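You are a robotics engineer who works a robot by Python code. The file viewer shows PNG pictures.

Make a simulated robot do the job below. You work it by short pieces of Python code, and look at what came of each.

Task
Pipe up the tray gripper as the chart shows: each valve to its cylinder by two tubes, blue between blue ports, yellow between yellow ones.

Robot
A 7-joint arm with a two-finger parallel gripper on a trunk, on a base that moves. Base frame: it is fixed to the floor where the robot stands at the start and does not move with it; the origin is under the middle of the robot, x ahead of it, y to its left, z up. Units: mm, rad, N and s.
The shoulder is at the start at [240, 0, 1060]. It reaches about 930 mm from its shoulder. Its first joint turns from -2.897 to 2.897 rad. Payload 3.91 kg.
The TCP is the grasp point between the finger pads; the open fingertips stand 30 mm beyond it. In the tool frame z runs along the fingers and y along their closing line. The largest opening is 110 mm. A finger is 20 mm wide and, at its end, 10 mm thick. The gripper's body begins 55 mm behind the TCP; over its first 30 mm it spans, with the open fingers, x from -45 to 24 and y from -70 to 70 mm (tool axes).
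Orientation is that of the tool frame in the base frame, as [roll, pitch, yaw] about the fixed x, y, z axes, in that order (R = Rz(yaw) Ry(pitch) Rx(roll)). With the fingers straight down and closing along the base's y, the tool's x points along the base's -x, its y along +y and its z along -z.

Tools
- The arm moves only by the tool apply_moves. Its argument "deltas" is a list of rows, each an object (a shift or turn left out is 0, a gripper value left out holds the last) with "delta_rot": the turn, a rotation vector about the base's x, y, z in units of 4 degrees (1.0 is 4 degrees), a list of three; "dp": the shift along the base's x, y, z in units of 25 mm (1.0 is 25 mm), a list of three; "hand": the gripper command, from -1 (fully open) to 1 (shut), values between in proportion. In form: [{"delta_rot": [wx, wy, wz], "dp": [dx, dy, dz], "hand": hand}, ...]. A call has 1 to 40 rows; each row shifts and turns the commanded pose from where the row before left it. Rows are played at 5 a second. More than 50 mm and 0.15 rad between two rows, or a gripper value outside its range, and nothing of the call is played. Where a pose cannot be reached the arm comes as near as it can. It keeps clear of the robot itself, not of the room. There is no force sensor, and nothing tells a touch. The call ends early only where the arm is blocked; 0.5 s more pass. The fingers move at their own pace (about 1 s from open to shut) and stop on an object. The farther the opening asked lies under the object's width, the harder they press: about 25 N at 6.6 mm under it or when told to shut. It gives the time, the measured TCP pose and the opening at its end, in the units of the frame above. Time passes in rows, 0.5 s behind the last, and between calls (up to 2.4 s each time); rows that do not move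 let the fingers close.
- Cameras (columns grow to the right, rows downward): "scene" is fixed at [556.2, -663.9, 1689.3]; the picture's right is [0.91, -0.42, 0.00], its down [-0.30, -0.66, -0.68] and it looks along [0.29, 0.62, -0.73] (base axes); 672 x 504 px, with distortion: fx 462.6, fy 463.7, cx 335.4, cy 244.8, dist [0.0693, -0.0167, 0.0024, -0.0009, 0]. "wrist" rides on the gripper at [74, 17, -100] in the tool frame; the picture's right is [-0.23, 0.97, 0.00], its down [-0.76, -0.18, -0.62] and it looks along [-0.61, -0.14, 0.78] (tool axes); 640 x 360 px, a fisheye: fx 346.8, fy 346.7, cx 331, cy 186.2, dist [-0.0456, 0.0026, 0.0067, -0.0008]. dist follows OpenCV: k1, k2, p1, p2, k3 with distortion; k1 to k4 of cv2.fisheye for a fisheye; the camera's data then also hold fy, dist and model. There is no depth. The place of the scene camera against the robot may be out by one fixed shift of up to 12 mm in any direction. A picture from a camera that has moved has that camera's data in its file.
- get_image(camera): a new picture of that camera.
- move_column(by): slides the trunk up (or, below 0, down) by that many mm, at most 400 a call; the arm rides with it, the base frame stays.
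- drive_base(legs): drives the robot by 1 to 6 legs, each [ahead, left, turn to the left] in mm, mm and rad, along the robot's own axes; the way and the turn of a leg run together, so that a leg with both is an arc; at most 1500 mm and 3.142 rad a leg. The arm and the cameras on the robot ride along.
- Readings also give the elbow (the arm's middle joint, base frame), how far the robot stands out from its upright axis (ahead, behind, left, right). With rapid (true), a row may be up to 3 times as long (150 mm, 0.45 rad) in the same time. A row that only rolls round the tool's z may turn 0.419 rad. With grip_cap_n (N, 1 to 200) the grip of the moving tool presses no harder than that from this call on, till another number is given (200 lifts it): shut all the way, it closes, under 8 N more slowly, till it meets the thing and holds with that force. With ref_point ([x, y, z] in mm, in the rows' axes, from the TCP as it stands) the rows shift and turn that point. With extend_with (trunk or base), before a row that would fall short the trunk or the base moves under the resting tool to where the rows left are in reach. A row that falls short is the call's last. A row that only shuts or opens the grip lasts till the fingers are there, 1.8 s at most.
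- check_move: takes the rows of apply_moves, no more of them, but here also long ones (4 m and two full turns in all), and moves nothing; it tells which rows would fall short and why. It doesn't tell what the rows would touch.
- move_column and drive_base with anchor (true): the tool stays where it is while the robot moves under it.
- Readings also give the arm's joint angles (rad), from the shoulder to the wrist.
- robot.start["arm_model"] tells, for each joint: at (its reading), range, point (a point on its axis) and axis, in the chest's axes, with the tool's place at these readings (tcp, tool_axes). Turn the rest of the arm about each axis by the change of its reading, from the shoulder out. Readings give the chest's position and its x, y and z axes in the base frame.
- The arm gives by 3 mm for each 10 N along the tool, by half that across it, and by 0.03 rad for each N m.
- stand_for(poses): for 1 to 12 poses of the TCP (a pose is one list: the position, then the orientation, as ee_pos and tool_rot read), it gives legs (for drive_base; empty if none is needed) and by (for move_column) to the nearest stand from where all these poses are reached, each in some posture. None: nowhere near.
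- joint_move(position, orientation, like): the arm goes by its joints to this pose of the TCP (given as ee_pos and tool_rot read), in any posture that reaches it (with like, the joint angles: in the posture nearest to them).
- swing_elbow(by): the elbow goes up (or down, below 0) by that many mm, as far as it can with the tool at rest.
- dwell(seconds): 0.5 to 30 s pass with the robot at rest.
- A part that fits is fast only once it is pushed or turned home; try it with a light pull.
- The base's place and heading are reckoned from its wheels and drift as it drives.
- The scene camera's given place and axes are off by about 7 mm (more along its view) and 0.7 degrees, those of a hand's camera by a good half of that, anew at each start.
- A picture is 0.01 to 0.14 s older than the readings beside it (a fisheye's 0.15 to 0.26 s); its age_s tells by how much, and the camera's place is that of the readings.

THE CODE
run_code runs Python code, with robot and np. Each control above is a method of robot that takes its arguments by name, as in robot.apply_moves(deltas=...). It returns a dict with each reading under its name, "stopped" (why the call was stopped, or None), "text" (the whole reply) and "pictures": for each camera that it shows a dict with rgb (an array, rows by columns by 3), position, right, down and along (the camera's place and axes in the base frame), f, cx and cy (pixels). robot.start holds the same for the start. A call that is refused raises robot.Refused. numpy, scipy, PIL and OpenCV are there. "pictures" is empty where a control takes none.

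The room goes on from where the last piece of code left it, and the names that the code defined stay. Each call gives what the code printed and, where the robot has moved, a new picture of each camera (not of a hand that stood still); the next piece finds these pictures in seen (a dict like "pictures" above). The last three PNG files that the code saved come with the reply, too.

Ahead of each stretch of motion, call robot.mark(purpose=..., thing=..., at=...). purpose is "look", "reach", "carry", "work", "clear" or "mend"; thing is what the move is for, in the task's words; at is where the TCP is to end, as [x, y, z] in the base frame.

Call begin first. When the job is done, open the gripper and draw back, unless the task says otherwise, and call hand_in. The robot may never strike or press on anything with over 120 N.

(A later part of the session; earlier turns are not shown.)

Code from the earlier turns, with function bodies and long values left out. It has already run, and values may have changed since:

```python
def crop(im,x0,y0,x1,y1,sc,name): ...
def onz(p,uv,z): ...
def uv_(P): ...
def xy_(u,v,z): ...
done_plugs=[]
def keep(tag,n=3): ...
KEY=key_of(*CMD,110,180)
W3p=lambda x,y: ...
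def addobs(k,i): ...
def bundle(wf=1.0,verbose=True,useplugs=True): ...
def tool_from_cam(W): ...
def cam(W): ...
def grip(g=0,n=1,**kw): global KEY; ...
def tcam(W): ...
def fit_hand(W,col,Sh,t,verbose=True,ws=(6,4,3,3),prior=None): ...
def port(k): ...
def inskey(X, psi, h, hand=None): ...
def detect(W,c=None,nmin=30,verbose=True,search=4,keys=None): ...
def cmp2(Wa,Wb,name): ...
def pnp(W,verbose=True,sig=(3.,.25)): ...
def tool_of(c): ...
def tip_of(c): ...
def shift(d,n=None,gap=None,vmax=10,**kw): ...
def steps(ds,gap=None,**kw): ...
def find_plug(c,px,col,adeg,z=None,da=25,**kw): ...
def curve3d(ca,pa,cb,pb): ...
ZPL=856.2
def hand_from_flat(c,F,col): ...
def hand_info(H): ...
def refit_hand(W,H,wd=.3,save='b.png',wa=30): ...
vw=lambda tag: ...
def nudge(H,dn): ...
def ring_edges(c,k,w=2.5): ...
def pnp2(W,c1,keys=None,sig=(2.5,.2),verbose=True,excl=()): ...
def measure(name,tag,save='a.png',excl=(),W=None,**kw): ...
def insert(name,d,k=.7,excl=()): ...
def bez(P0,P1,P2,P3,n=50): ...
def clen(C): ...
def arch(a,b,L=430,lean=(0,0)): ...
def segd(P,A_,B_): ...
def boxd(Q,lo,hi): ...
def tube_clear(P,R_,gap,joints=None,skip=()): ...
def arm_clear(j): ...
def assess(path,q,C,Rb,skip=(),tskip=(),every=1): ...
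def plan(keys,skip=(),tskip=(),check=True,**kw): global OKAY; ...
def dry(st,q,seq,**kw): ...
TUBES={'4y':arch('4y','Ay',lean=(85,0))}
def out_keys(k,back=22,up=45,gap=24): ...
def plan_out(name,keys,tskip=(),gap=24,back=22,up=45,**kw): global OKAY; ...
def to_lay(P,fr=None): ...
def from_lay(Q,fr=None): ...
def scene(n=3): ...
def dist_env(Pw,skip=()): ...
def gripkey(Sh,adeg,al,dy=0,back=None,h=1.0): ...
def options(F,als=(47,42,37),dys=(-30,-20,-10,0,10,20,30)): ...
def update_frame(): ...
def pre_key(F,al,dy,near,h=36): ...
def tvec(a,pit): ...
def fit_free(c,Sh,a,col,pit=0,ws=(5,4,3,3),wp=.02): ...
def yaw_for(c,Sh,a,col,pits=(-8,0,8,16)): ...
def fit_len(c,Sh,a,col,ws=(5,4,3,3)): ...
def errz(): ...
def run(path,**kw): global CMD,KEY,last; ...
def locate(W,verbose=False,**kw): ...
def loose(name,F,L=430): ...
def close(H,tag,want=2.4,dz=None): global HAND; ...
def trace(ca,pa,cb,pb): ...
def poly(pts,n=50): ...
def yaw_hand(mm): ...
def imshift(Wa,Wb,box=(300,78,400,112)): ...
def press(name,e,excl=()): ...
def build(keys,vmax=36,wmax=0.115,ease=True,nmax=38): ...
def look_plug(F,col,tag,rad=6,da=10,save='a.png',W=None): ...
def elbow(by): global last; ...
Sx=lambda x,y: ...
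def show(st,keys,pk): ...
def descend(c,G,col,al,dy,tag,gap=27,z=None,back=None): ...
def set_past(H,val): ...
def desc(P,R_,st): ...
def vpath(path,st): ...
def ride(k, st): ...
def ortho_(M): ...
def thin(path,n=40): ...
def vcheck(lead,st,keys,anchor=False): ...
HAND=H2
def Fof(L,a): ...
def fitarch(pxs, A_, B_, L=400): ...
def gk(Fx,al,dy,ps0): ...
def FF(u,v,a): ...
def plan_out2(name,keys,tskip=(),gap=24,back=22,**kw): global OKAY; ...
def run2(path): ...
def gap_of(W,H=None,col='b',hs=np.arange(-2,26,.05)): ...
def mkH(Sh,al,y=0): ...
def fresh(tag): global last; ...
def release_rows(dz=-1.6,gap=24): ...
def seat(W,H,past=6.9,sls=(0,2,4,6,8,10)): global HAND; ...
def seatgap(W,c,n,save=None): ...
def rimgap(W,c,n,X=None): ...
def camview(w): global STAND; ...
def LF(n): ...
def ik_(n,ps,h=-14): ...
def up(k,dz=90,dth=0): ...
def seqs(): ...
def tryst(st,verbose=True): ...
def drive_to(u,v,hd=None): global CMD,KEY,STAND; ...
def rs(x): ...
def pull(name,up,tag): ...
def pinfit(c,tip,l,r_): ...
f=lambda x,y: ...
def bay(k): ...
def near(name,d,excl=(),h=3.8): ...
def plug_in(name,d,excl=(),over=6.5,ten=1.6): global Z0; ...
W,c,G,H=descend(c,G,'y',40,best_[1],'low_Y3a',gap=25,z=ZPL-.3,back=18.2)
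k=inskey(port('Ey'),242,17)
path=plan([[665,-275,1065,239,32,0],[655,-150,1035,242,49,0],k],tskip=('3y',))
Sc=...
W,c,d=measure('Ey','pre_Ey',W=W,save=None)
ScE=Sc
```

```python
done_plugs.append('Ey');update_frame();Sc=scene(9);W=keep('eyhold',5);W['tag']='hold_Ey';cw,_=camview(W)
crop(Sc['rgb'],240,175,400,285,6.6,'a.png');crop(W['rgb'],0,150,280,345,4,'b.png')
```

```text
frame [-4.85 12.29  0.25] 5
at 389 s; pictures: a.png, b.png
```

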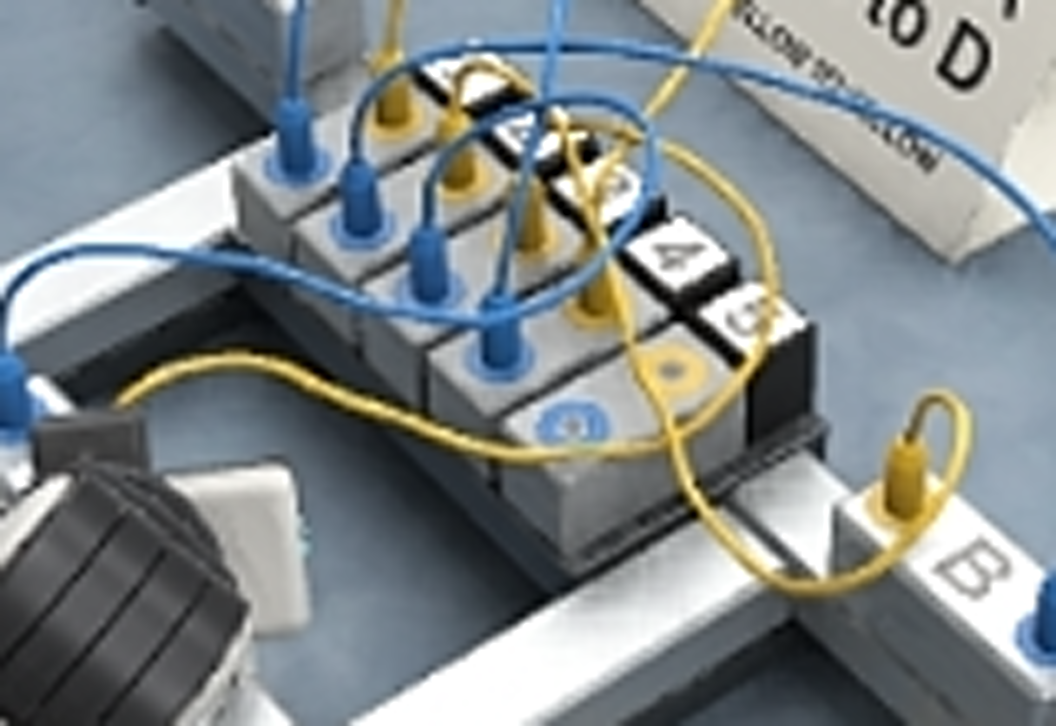

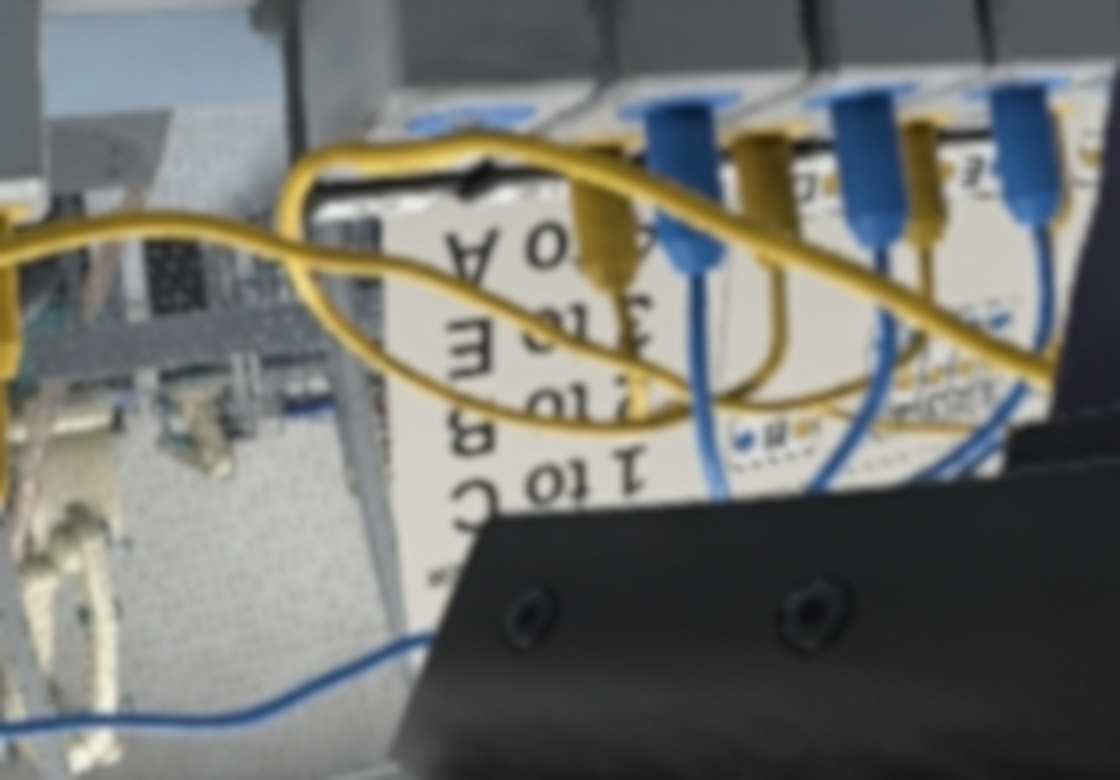

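```python
fs=lambda L:[(240+(x+.5)/6.6-.5,175+(y+.5)/6.6-.5) for x,y in L];fw=lambda L:[((x+.5)/4-.5,150+(y+.5)/4-.5) for x,y in L]
print('3y');trace(Sc,fs([(560,125),(620,122),(690,158),(745,210),(772,280),(762,350),(725,400),(670,440),(600,455),(520,458),(440,432),(360,405),(290,372),(230,358),(160,378)]),cw,
  fw([(778,270),(778,350),(740,395),(640,425),(540,424),(440,398),(350,345),(300,275),(288,210),(315,165),(400,155),(490,145),(580,168),(700,215),(820,265),(940,325),(1050,375)]))
print('By');trace(Sc,fs([(500,72),(560,125),(590,215),(620,300),(640,365),(670,430),(690,500),(735,550),(800,587),(870,570)]),cw,
  fw([(925,250),(922,330),(880,380),(780,408),(700,395),(600,355),(500,308),(400,268),(300,255),(220,228),(130,222),(0,252)]))
print({n:np.round(uv_(port(n))).tolist() for n in ('5y','5b','4y','4b','Ey','Dy')})
```

```text
3y
[324. 194.] [[867.0, -121.0, 997.0], [889.0, -91.0, 965.0]]
[334. 193.] [[882.0, -135.0, 1000.0], [914.0, -94.0, 955.0]]
[344. 199.] [[892.0, -162.0, 997.0], [932.0, -113.0, 941.0]]
[352. 206.] [[897.0, -186.0, 987.0], [937.0, -139.0, 930.0]]
[357. 217.] [[892.0, -207.0, 973.0], [922.0, -173.0, 930.0]]
[355. 228.] [[878.0, -219.0, 957.0], [893.0, -202.0, 935.0]]
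[349. 235.] [[859.0, -223.0, 948.0], [860.0, -222.0, 947.0]]
[341. 241.] []
[330. 244.] [[800.0, -231.0, 967.0], [811.0, -216.0, 947.0]]
[318. 244.] [[772.0, -226.0, 980.0], [788.0, -203.0, 949.0]]
[306. 240.] [[754.0, -208.0, 989.0], [769.0, -185.0, 960.0]]
[294. 236.] [[748.0, -170.0, 974.0]]
[284. 231.] [[732.0, -156.0, 988.0]]
[274. 229.] []
[264. 232.] []
By
[315. 185.] [[865.0, -89.0, 1000.0]]
[324. 194.] [[866.0, -123.0, 998.0]]
[329. 207.] [[854.0, -154.0, 986.0]]
[334. 220.] [[846.0, -182.0, 972.0]]
[337. 230.] [[838.0, -204.0, 963.0]]
[341. 240.] [[830.0, -229.0, 958.0]]
[344. 250.] [[819.0, -254.0, 952.0]]
[351. 258.] [[816.0, -281.0, 955.0]]
[361. 264.] []
[371. 261.] []
{'5y': [853.0, -182.0, 941.0], '5b': [811.0, -183.0, 941.0], '4y': [853.0, -140.0, 941.0], '4b': [811.0, -141.0, 941.0], 'Ey': [663.0, -135.0, 941.0], 'Dy': [664.0, -279.0, 941.0]}
at 389 s; pictures: none, as the robot has not moved
```

```python
L2U=lambda L:np.array([uv_(from_lay(np.array(p,float))) for p in L])
TUBES['3y']=poly(L2U([(857,-111,971),(867,-121,997),(882,-135,1000),(892,-162,997),(897,-186,987),(892,-207,973),(878,-219,957),(860,-222,947),(835,-222,945),(811,-216,947),(788,-203,949),(769,-185,960),(748,-170,974),(732,-156,988),(700,-140,1010),(675,-143,1005),(668,-147,971)]),80)
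TUBES['By']=poly(L2U([(857,-69,971),(865,-89,1000),(866,-123,998),(854,-154,986),(846,-182,972),(838,-204,963),(830,-229,958),(819,-254,952),(816,-281,955),(830,-312,968),(856,-323,994),(878,-305,1000),(880,-292,975)]),80)
F=find_plug(Sc,(510,247),'y',5);FYa=find_plug(Sc,(337,301.5),'y',152)
for p in [(360,299),(388,297),(425,289),(450,282),(480,268)]: print(uv_(onz(Sc,p,852)).round(),end=' ')
GP=(45,0);k=pre_key(F,*GP,360);print(np.round(k,1))
path=plan_out('Ey',[[700,-340,1085,270,15,32],[950,-450,1070,330,-25,32],[1160,-402,950,k[3]-2,-43,32],k])
robot.mark(purpose='reach',thing='far end of the last yellow tube',at=[float(x) for x in F['Sh']])
if OKAY:
    run(path+[path[-1]]);W,c,G=look_plug(F,'y','pre_Y4b',rad=8)
```

```text
plug shoulder [1204.97 -409.88  856.2 ] a -3.5 rms 0.08 22
plug shoulder [ 750.6  -274.41  856.2 ] a 148.3 rms 0.06 25
[ 809. -307.  852.] [ 862. -341.  852.] [ 943. -375.  852.] [1003. -396.  852.] [1089. -410.  852.] [1185.5 -408.7  899.4  356.5  -45.    32. ]
30 rows; hand {'fing': (12.6, 'E', 0)} | tubes (9.8, '3y', 'fing', 0) | arm (64.1, 'pBb', 29) | ik err 0.0 margin (0.2, 6, 9) q [-0.79  1.4   1.51  0.94  1.66  0.74  0.13] elbow [ 667. -442. 1084.]
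check: every row is in reach
t 396.8 gap 31.3 err uvz [-2.09 -2.44 -0.08] elbow [ 665. -441. 1087.] q [-0.79  1.4   1.53  0.95  1.64  0.72  0.12]
plug shoulder [1200.45 -410.26  860.19] a -2.7 rms 0.06 z by length 857.0 by size 861.9 99
hand key [1183.75 -411.55  900.58  356.46  -45.22   32.  ] cmd [1185.48 -408.69  899.43  356.49  -45.     32.  ]
at 397 s; pictures: scene, wrist, a.png
```

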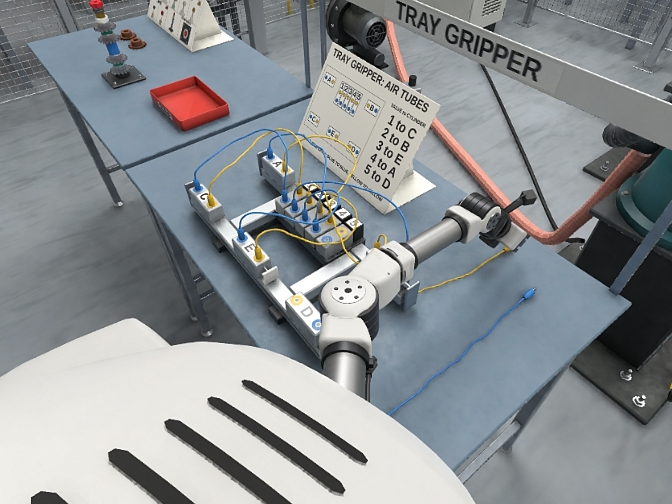

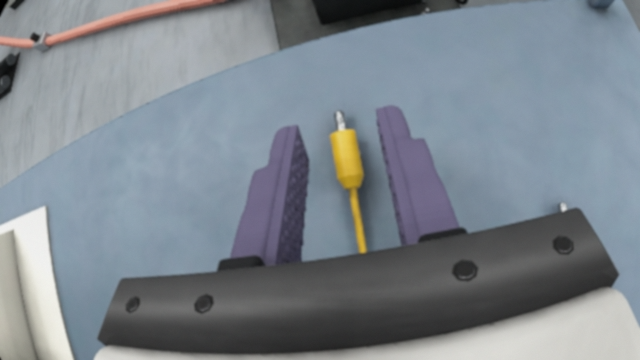

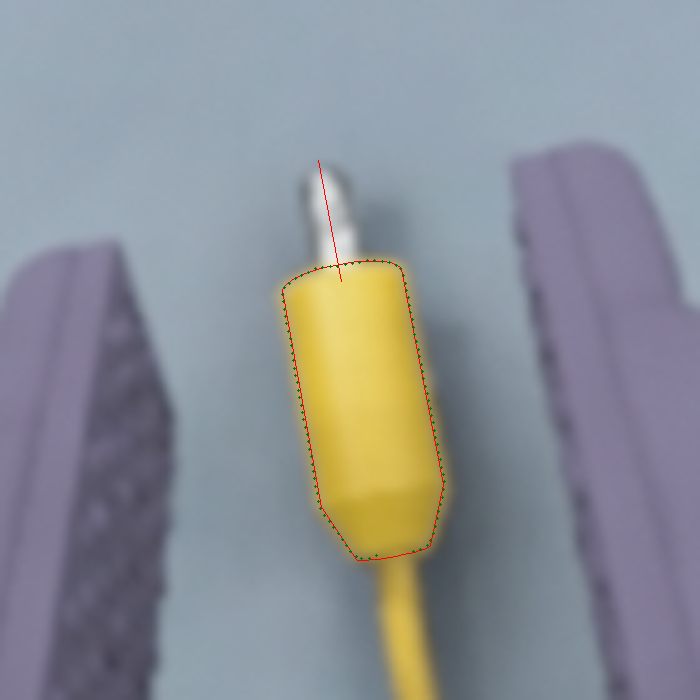

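```python
W,c,G,H=descend(c,G,'y',45,0,'low_Y4b',z=ZPL+.2,back=17.6)
close(H,'held_Y4b');set_past(HAND,6.9);hand_info(HAND)
wpA=[[1150,-440,920,354,-44,0],[1060,-575,935,350,-42,0],[950,-660,965,350,-38,0],[830,-740,1050,365,-28,0],[790,-790,1095,385,-20,0]]
path=plan(wpA)
```

```text
5 rows; hand {'fing': (0.5, 'table', 4)} | tubes (28.7, 'Bb', 'fore', 4) | arm (43.3, 'pBb', 4) | ik err 0.0 margin (0.76, 2, 0) q [-0.76  1.35  1.53  0.9   1.67  0.68  0.13] elbow [ 670. -448. 1068.]
t 398.1 gap 27.8 err uvz [-0.36  0.37  0.18] elbow [ 671. -447. 1070.] q [-0.77  1.36  1.54  0.9   1.65  0.68  0.14]
plug shoulder [1202.21 -409.27  856.01] a -3.1 rms 0.08 z by length 853.7 by size 857.2 120
hand key [1186.56 -409.09  863.03  357.14  -45.28   27.  ] cmd [1185.83 -408.18  862.97  357.25  -45.     27.  ]
Sh [ 6.01 -0.   38.06] alpha 45.28 | far corner: 17.0 behind, 5.7 past axis | near corner 2.9 behind
t 398.9 stopped None gap 12.7 q [-0.766, 1.356, 1.541, 0.897, 1.651, 0.677, 0.145] elbow [ 670.64 -447.48 1069.9 ] chest z 1144.6
slide -0.87 lateral -0.43 toward camera 0.58 yaw 0.8 tilt -0.0 rms 0.12 n 110
Sh [ 6.2  -0.1  36.64] alpha 45.28 | far corner: 16.1 behind, 6.8 past axis | near corner 2.0 behind
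t [0.7  0.01 0.71]
Sh [ 6.23 -0.1  36.58] alpha 45.28 | far corner: 16.1 behind, 6.9 past axis | near corner 2.0 behind
21 rows; hand {'fing': (14.2, 'table', 0)} | tubes (31.4, 'Bb', 'fore', 0) | arm (50.6, 'pBb', 0) | ik err 0.0 margin (0.12, 4, 16) q [-0.75  1.94  1.17  2.34  1.37  1.7  -1.9 ] elbow [ 659. -467. 1286.]
check: every row is in reach
at 399 s; pictures: scene, wrist, a.png, b.png
```

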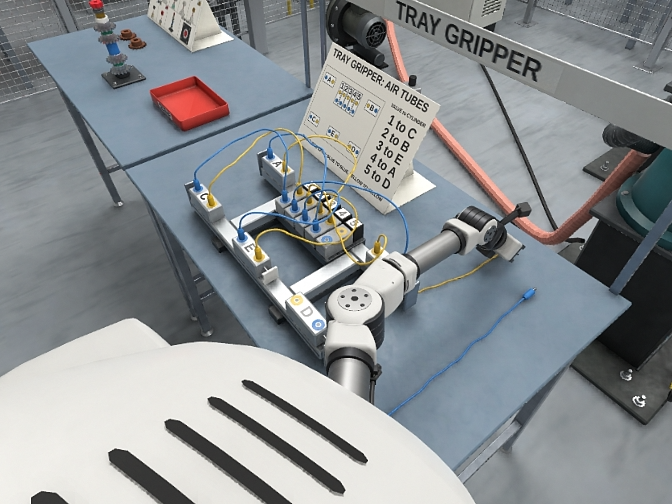

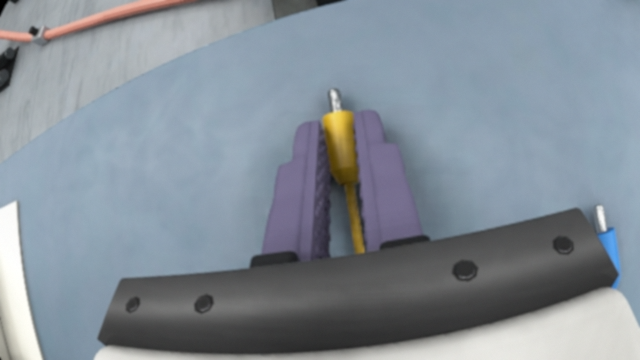

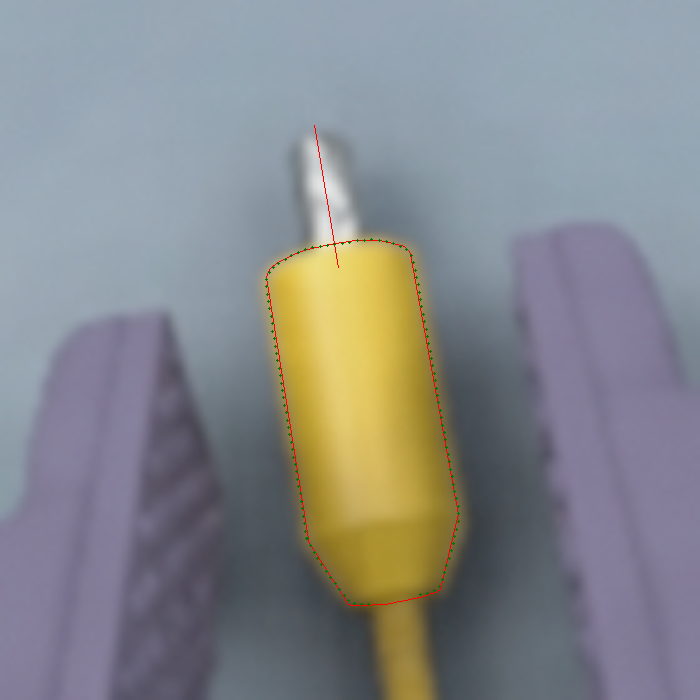

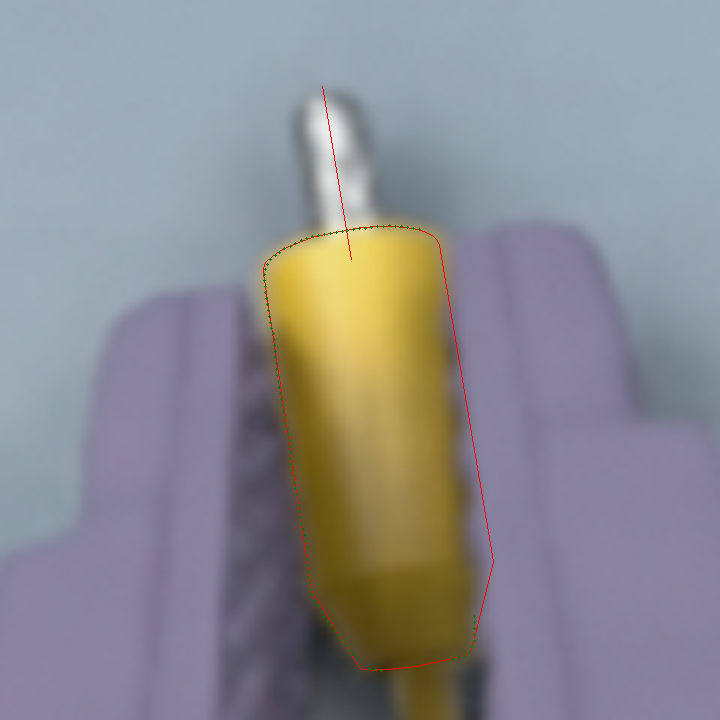

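```python
k=inskey(port('5y'),545,17)
robot.mark(purpose='carry',thing='last yellow tube, drawn out from under cylinder B, to valve 5 yellow port',at=[float(x) for x in xy_(*k[:3])])
path=plan([[1155,-440,918,352,-44,0],[1060,-580,935,340,-43,0],[940,-670,950,330,-42,0],[860,-715,965,330,-40,0]])
if OKAY: run(path);Sc=scene();crop(Sc['rgb'],280,220,560,470,3.8,'a.png')
```

```text
15 rows; hand {'fing': (15.0, 'table', 0)} | tubes (31.8, 'Bb', 'fore', 0) | arm (51.2, 'pBb', 0) | ik err 0.0 margin (0.1, 4, 14) q [-1.28  1.49  1.56  2.46  1.96  1.03 -0.56] elbow [ 509. -360. 1115.]
check: every row is in reach
t 402.3 gap 12.7 err uvz [ 0.5  -0.61 -0.45] elbow [ 506. -358. 1130.] q [-1.29  1.54  1.57  2.46  1.96  0.98 -0.58]
at 402 s; pictures: scene, wrist, a.png
```

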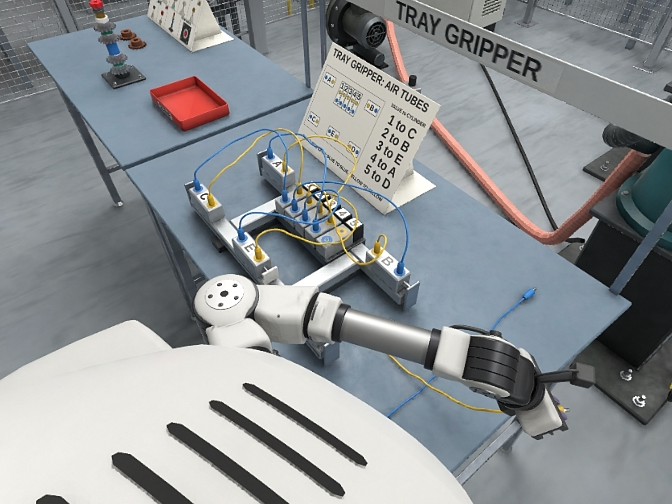

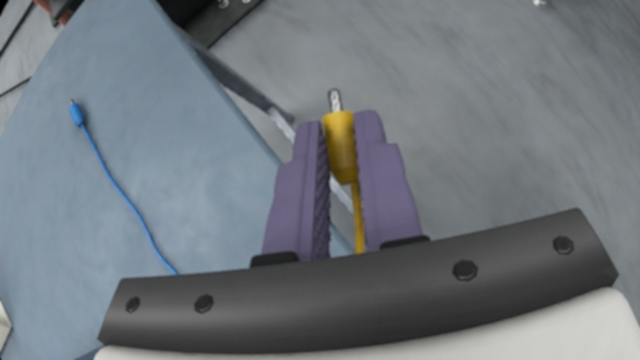

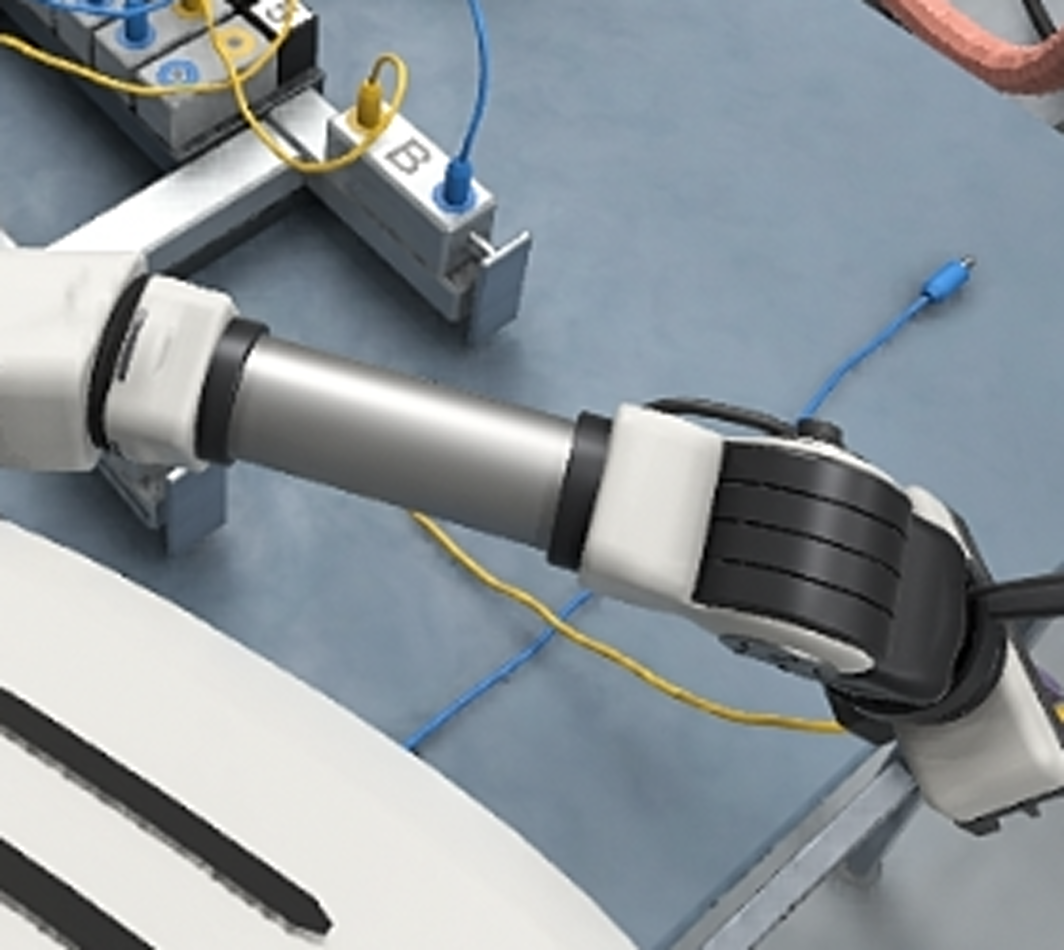

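```python
path=plan([[835,-785,1050,335,-26,0],[830,-830,1125,345,-8,0]])
if OKAY: run(path+[path[-1]]);Sc=scene();crop(Sc['rgb'],280,220,560,470,3.8,'a.png');W=keep('drag')
```

```text
8 rows; hand {} | tubes (215.5, '3b', 'elbow', 2) | arm (167.4, 'D', 0) | ik err 0.0 margin (0.09, 4, 1) q [-0.67  1.94  1.2   2.05  1.19  1.63 -1.04] elbow [ 678. -487. 1285.]
check: every row is in reach
t 404.4 gap 12.7 err uvz [-0.32 -0.84  0.91] elbow [ 676. -486. 1290.] q [-0.68  1.95  1.2   2.06  1.18  1.62 -1.04]
at 404 s; pictures: scene, wrist, a.png
```

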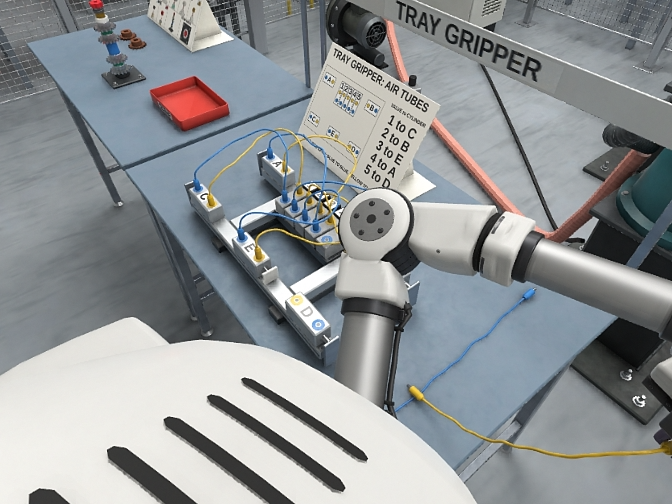

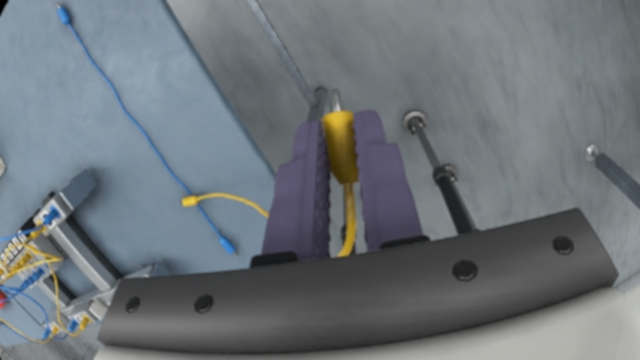

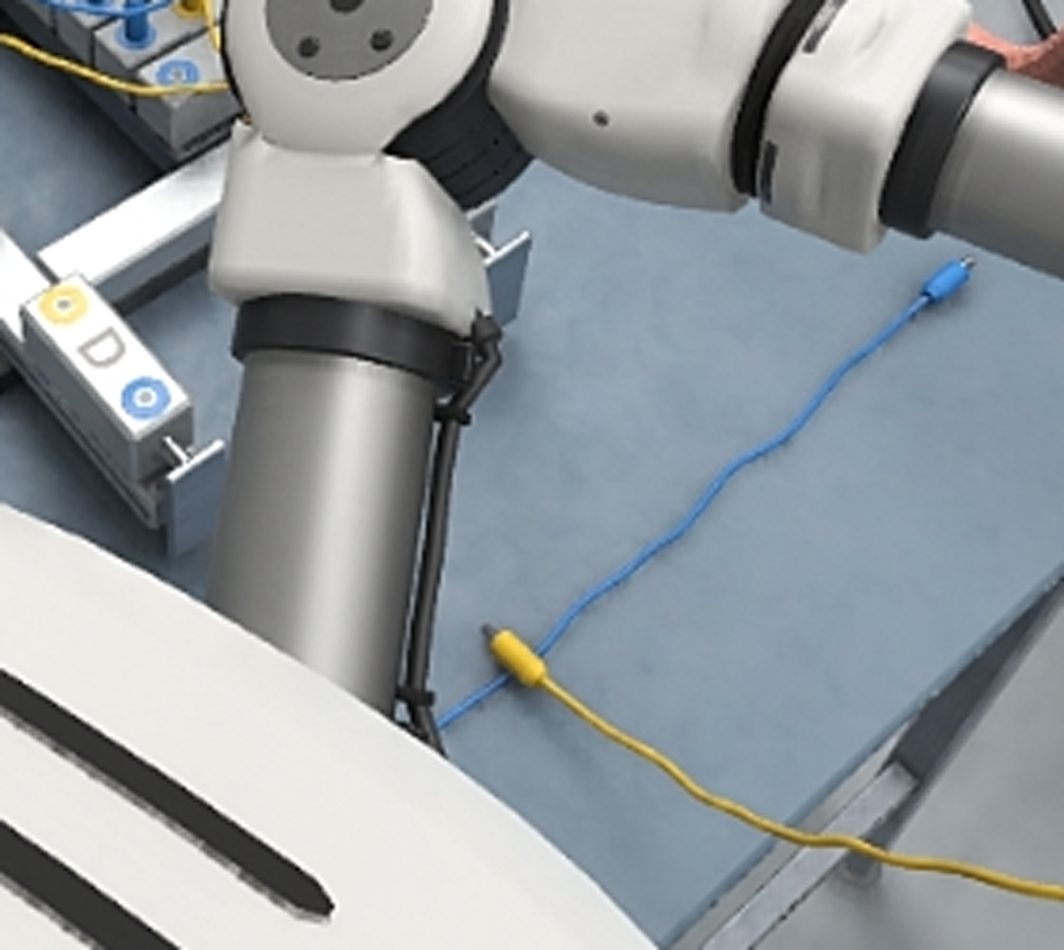

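```python
cE,_=camview(vw('pre_Ey'));crop(vw('pre_Ey')['rgb'],60,150,280,310,5,'a.png')
fe=lambda L:[(210+(x+.5)/4.5-.5,150+(y+.5)/4.5-.5) for x,y in L]
trace(ScE,fe([(430,235),(465,195),(520,178),(565,188),(582,215),(565,275),(520,318),(460,330),(380,318),(280,292)]),cE,[(212,172),(215,200),(205,225),(180,245),(140,258),(112,266),(106,274),(115,280),(135,281)])
```

```text
[305. 202.] [[821.0, -109.0, 988.0], [808.0, -130.0, 1010.0]]
[313. 193.] [[864.0, -79.0, 972.0], [835.0, -122.0, 1016.0]]
[325. 189.] [[857.0, -139.0, 1027.0]]
[335. 191.] [[867.0, -161.0, 1030.0]]
[339. 197.] [[860.0, -183.0, 1032.0], [852.0, -194.0, 1044.0]]
[335. 211.] []
[325. 220.] []
[312. 223.] [[773.0, -205.0, 1025.0], [767.0, -213.0, 1035.0]]
[294. 220.] [[765.0, -147.0, 993.0], [755.0, -164.0, 1012.0]]
[272. 214.] []
at 404 s; pictures: a.png
```

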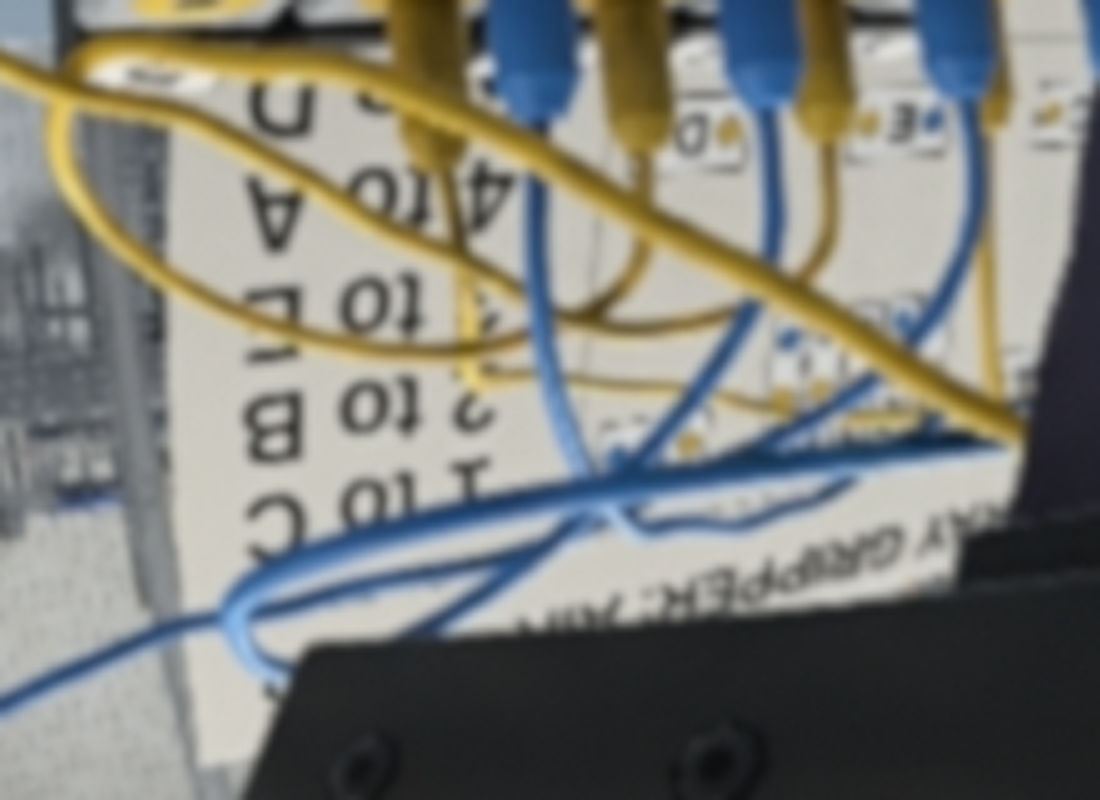

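```python
TUBES['3b']=poly(L2U([(815,-111,971),(818,-120,1005),(830,-150,1045),(832,-195,1066),(808,-222,1052),(770,-208,1028),(750,-160,1010),(705,-100,1010),(672,-76,1000),(668,-75,971)]),80)
k=inskey(port('5y'),545,20);k[0]+=5;print(np.round(k,1))
path=plan([[925,-660,1160,395,-5,0],[925,-470,1150,455,5,0],[825,-335,1070,522,34,0],[822,-255,1018,543,44,0],k],tskip=('3b',))
if OKAY:
    run(path+[path[-1]]);W,c,d=measure('5y','pre_5y');Sc=scene();crop(Sc['rgb'],240,160,500,440,3.7,'b.png')
```

```text
[ 852.2 -183.   989.5  545.    44.7    0. ]
36 rows; hand {'fing': (20.7, 'p4y', 35)} | tubes (5.0, 'By', 'fing', 35) | arm (139.5, 'pEy', 35) | ik err 0.0 margin (0.08, 7, 31) q [-1.67  1.57  1.55  1.48  1.31  0.84 -2.76] elbow [ 370. -359. 1145.]
check: every row is in reach
t 412.2 gap 12.8 err uvz [ 0.13  1.18 -0.57] elbow [ 369. -361. 1155.] q [-1.67  1.6   1.6   1.48  1.26  0.8  -2.74]
pnp2 {'5b': 21, '5y': 64} shift [ 1.74  0.23 -1.82] rot [-0.05  0.1  -0.  ] bias [ 0.11 -0.  ] med 0.05 sd [0.39 0.53 0.5 ]
tip - port [ 6.43  1.48 17.23] (away from camera 6.54, sideways 0.92) axis deg [0.07 0.83]
at 412 s; pictures: scene, wrist, a.png, b.png
```

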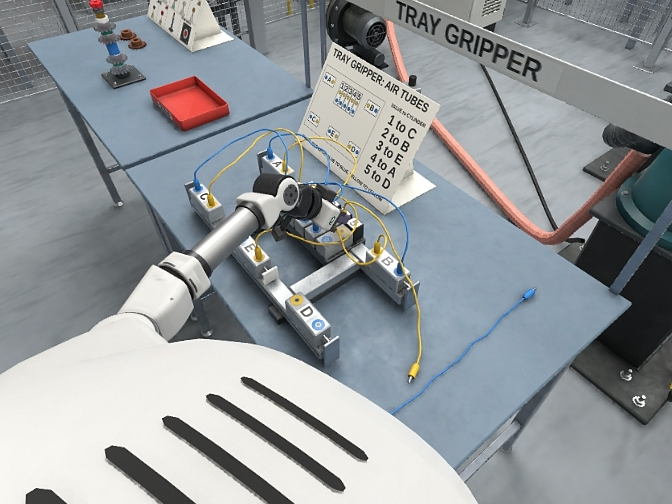

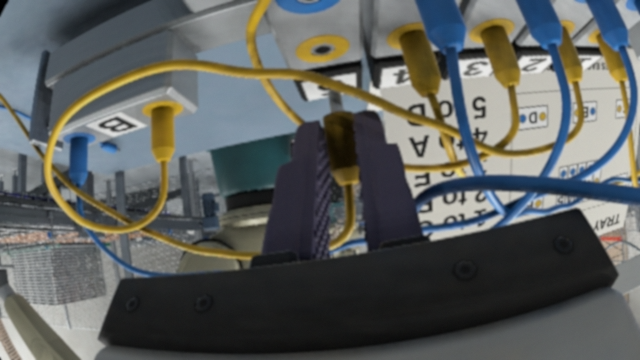

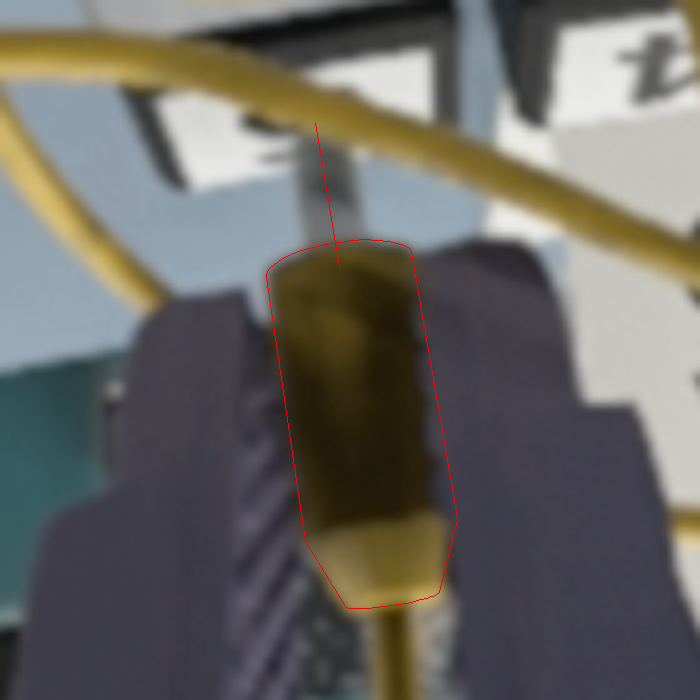

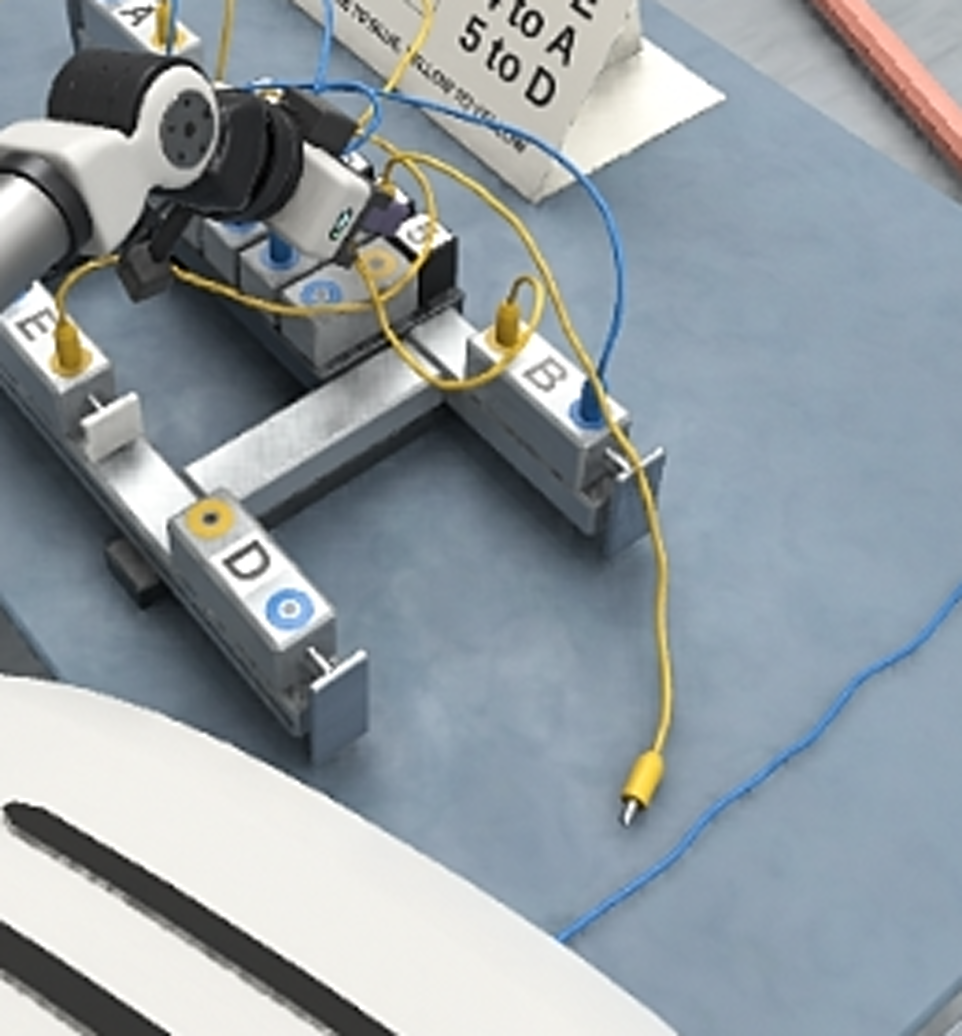

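```python
from PIL import Image
Image.fromarray(W['rgb']).resize((1280,720),Image.LANCZOS).save('a.png')
```

```text
at 412 s; pictures: a.png
```

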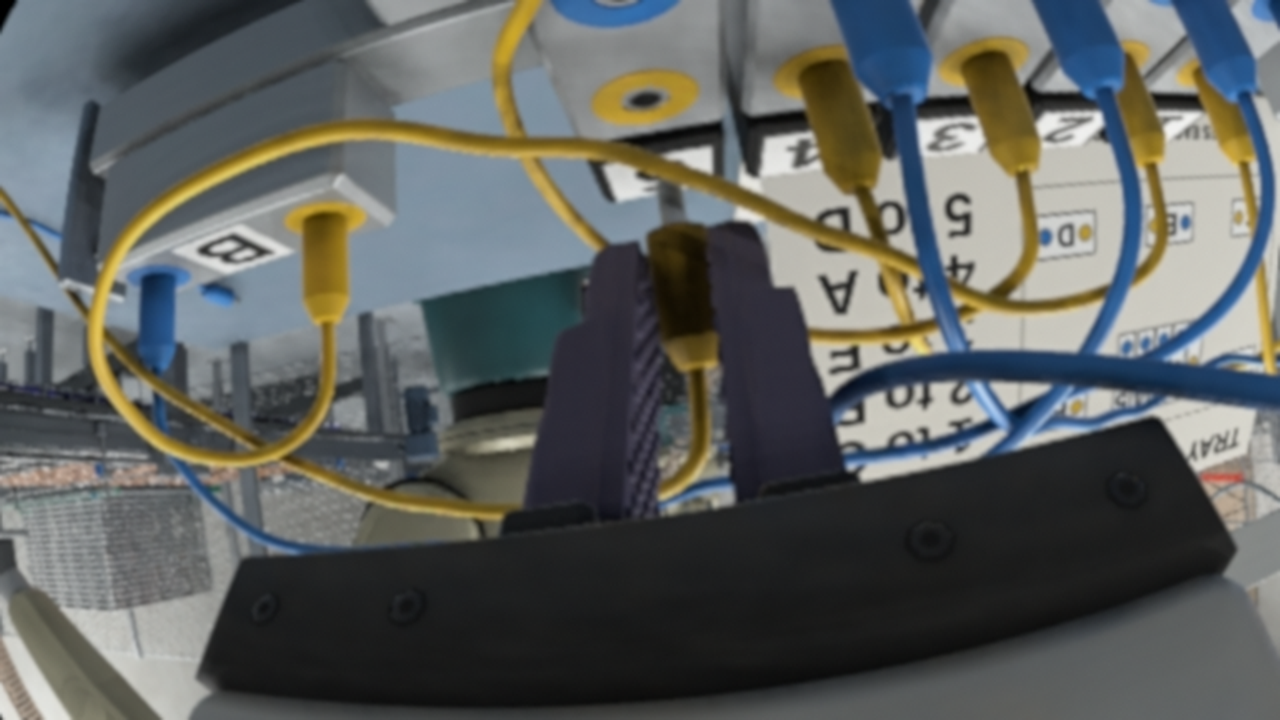

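```python
robot.mark(purpose='carry',thing='yellow tube end to port 5 yellow',at=[float(x) for x in port('5y')+[0,0,30]])
dz=d[2]-3.8
steps([[-d[0]*.25,-d[1]*.5,-dz*.55],[-d[0]*.75,-d[1]*.5,-dz*.45],[0,0,0],[0,0,0]])
W,c,d=measure('5y','near_5y')
Image.fromarray(W['rgb']).resize((1280,720),Image.LANCZOS).save('b.png')
```

```text
t 413.2 gap 12.8 err uvz [ 0.24 -0.16  0.15] elbow [ 361. -358. 1152.] q [-1.69  1.59  1.61  1.5   1.27  0.78 -2.74]
pnp2 {'5b': 63, '5y': 48} shift [ 1.02 -1.01 -2.85] rot [-0.18  0.31  0.06] bias [ 0.02 -0.01] med 0.06 sd [0.27 0.44 0.35]
tip - port [ 1.03 -0.52  4.74] (away from camera 0.98, sideways -0.61) axis deg [0.24 0.98]
at 413 s; pictures: scene, wrist, a.png, b.png
```

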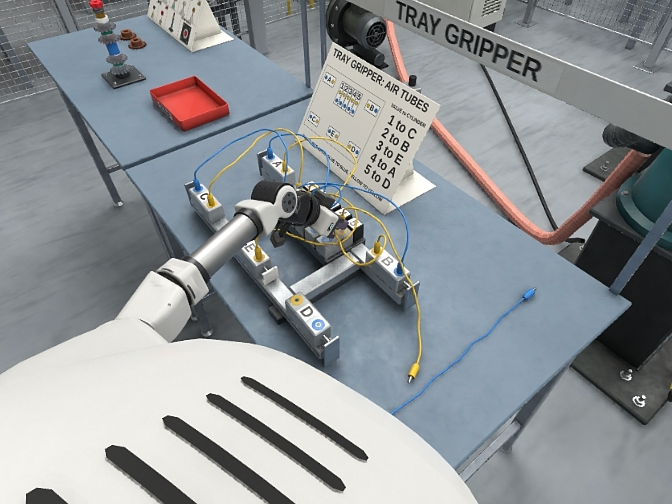

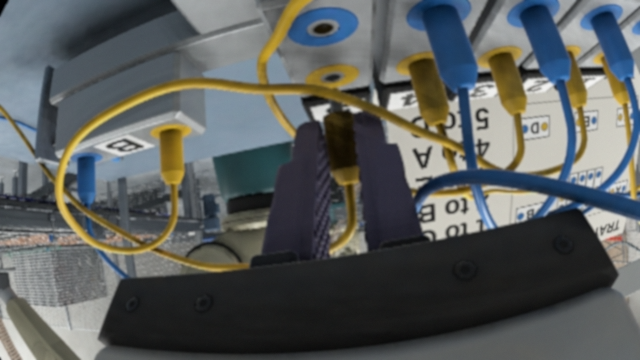

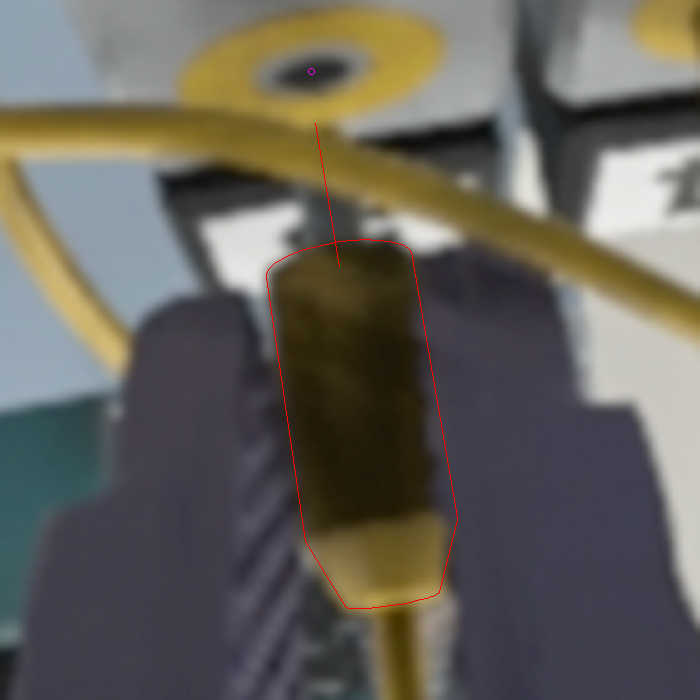

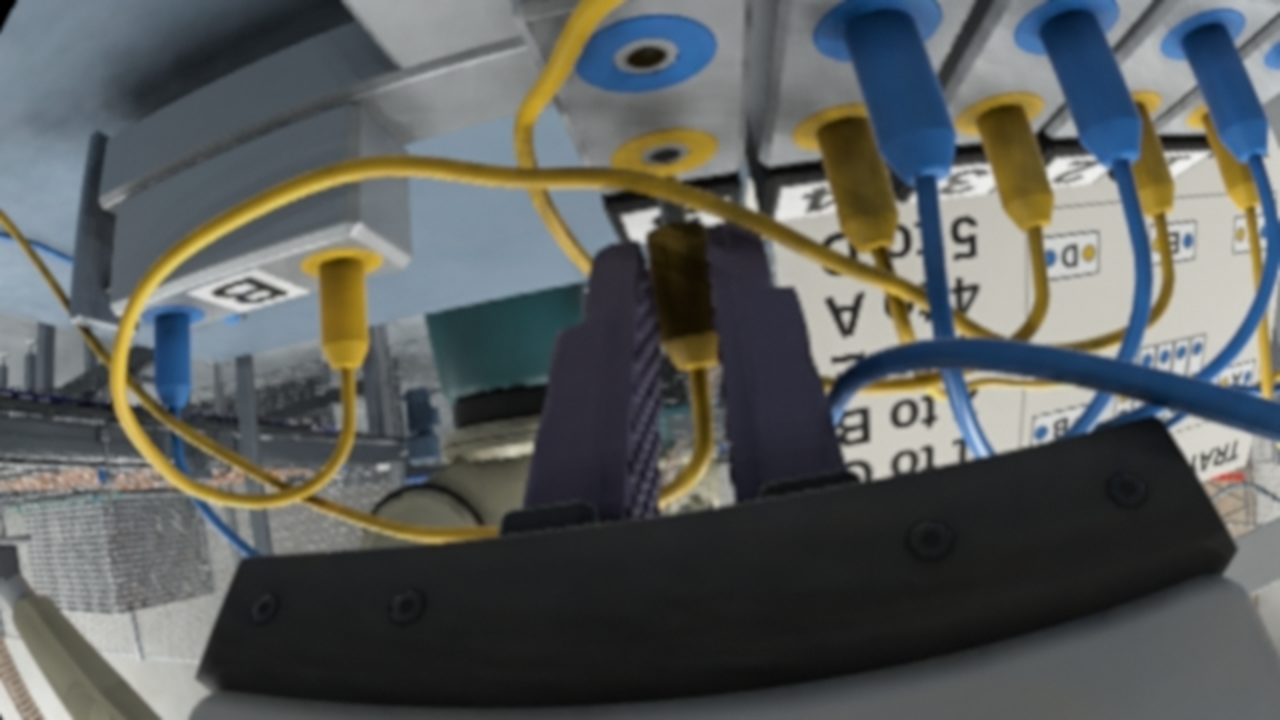

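```python
name='5y';col='y'
Z0=KEY[2]-(d[2]-.3+14)
robot.mark(purpose='work',thing='push tube end home in port 5 yellow',at=[float(x) for x in port(name)+[0,0,30]])
tot=d[2]+7.5;h1=2.5
steps([[-d[0]*.8,-d[1]*.7,-h1]]+[[0,0,-(tot-h1)*f] for f in(.42,.38,.2)]+[[0,0,0]]);W=keep('in_'+name);print('gap',gap_of(W,col=col),errz())
W,c,d2=measure('5y','',W=W)
Image.fromarray(W['rgb']).resize((1280,720),Image.LANCZOS).save('b.png')
```

```text
t 414.3 gap 12.8 err uvz [0.49 0.54 1.89] elbow [ 361. -360. 1144.] q [-1.69  1.57  1.62  1.51  1.29  0.77 -2.74]
gap (np.float64(9.650000000000011), np.float64(0.7229416491662204)) 1.8939266555711356
pnp2 {'5b': 58, '5y': 42} shift [ 1.04  0.52 -1.23] rot [ 0.19  0.09 -0.03] bias [0.05 0.02] med 0.06 sd [0.23 0.35 0.38]
tip - port [ 0.32 -0.17 -4.72] (away from camera 0.30, sideways -0.19) axis deg [0.3  1.15]
at 414 s; pictures: scene, wrist, a.png, b.png
```

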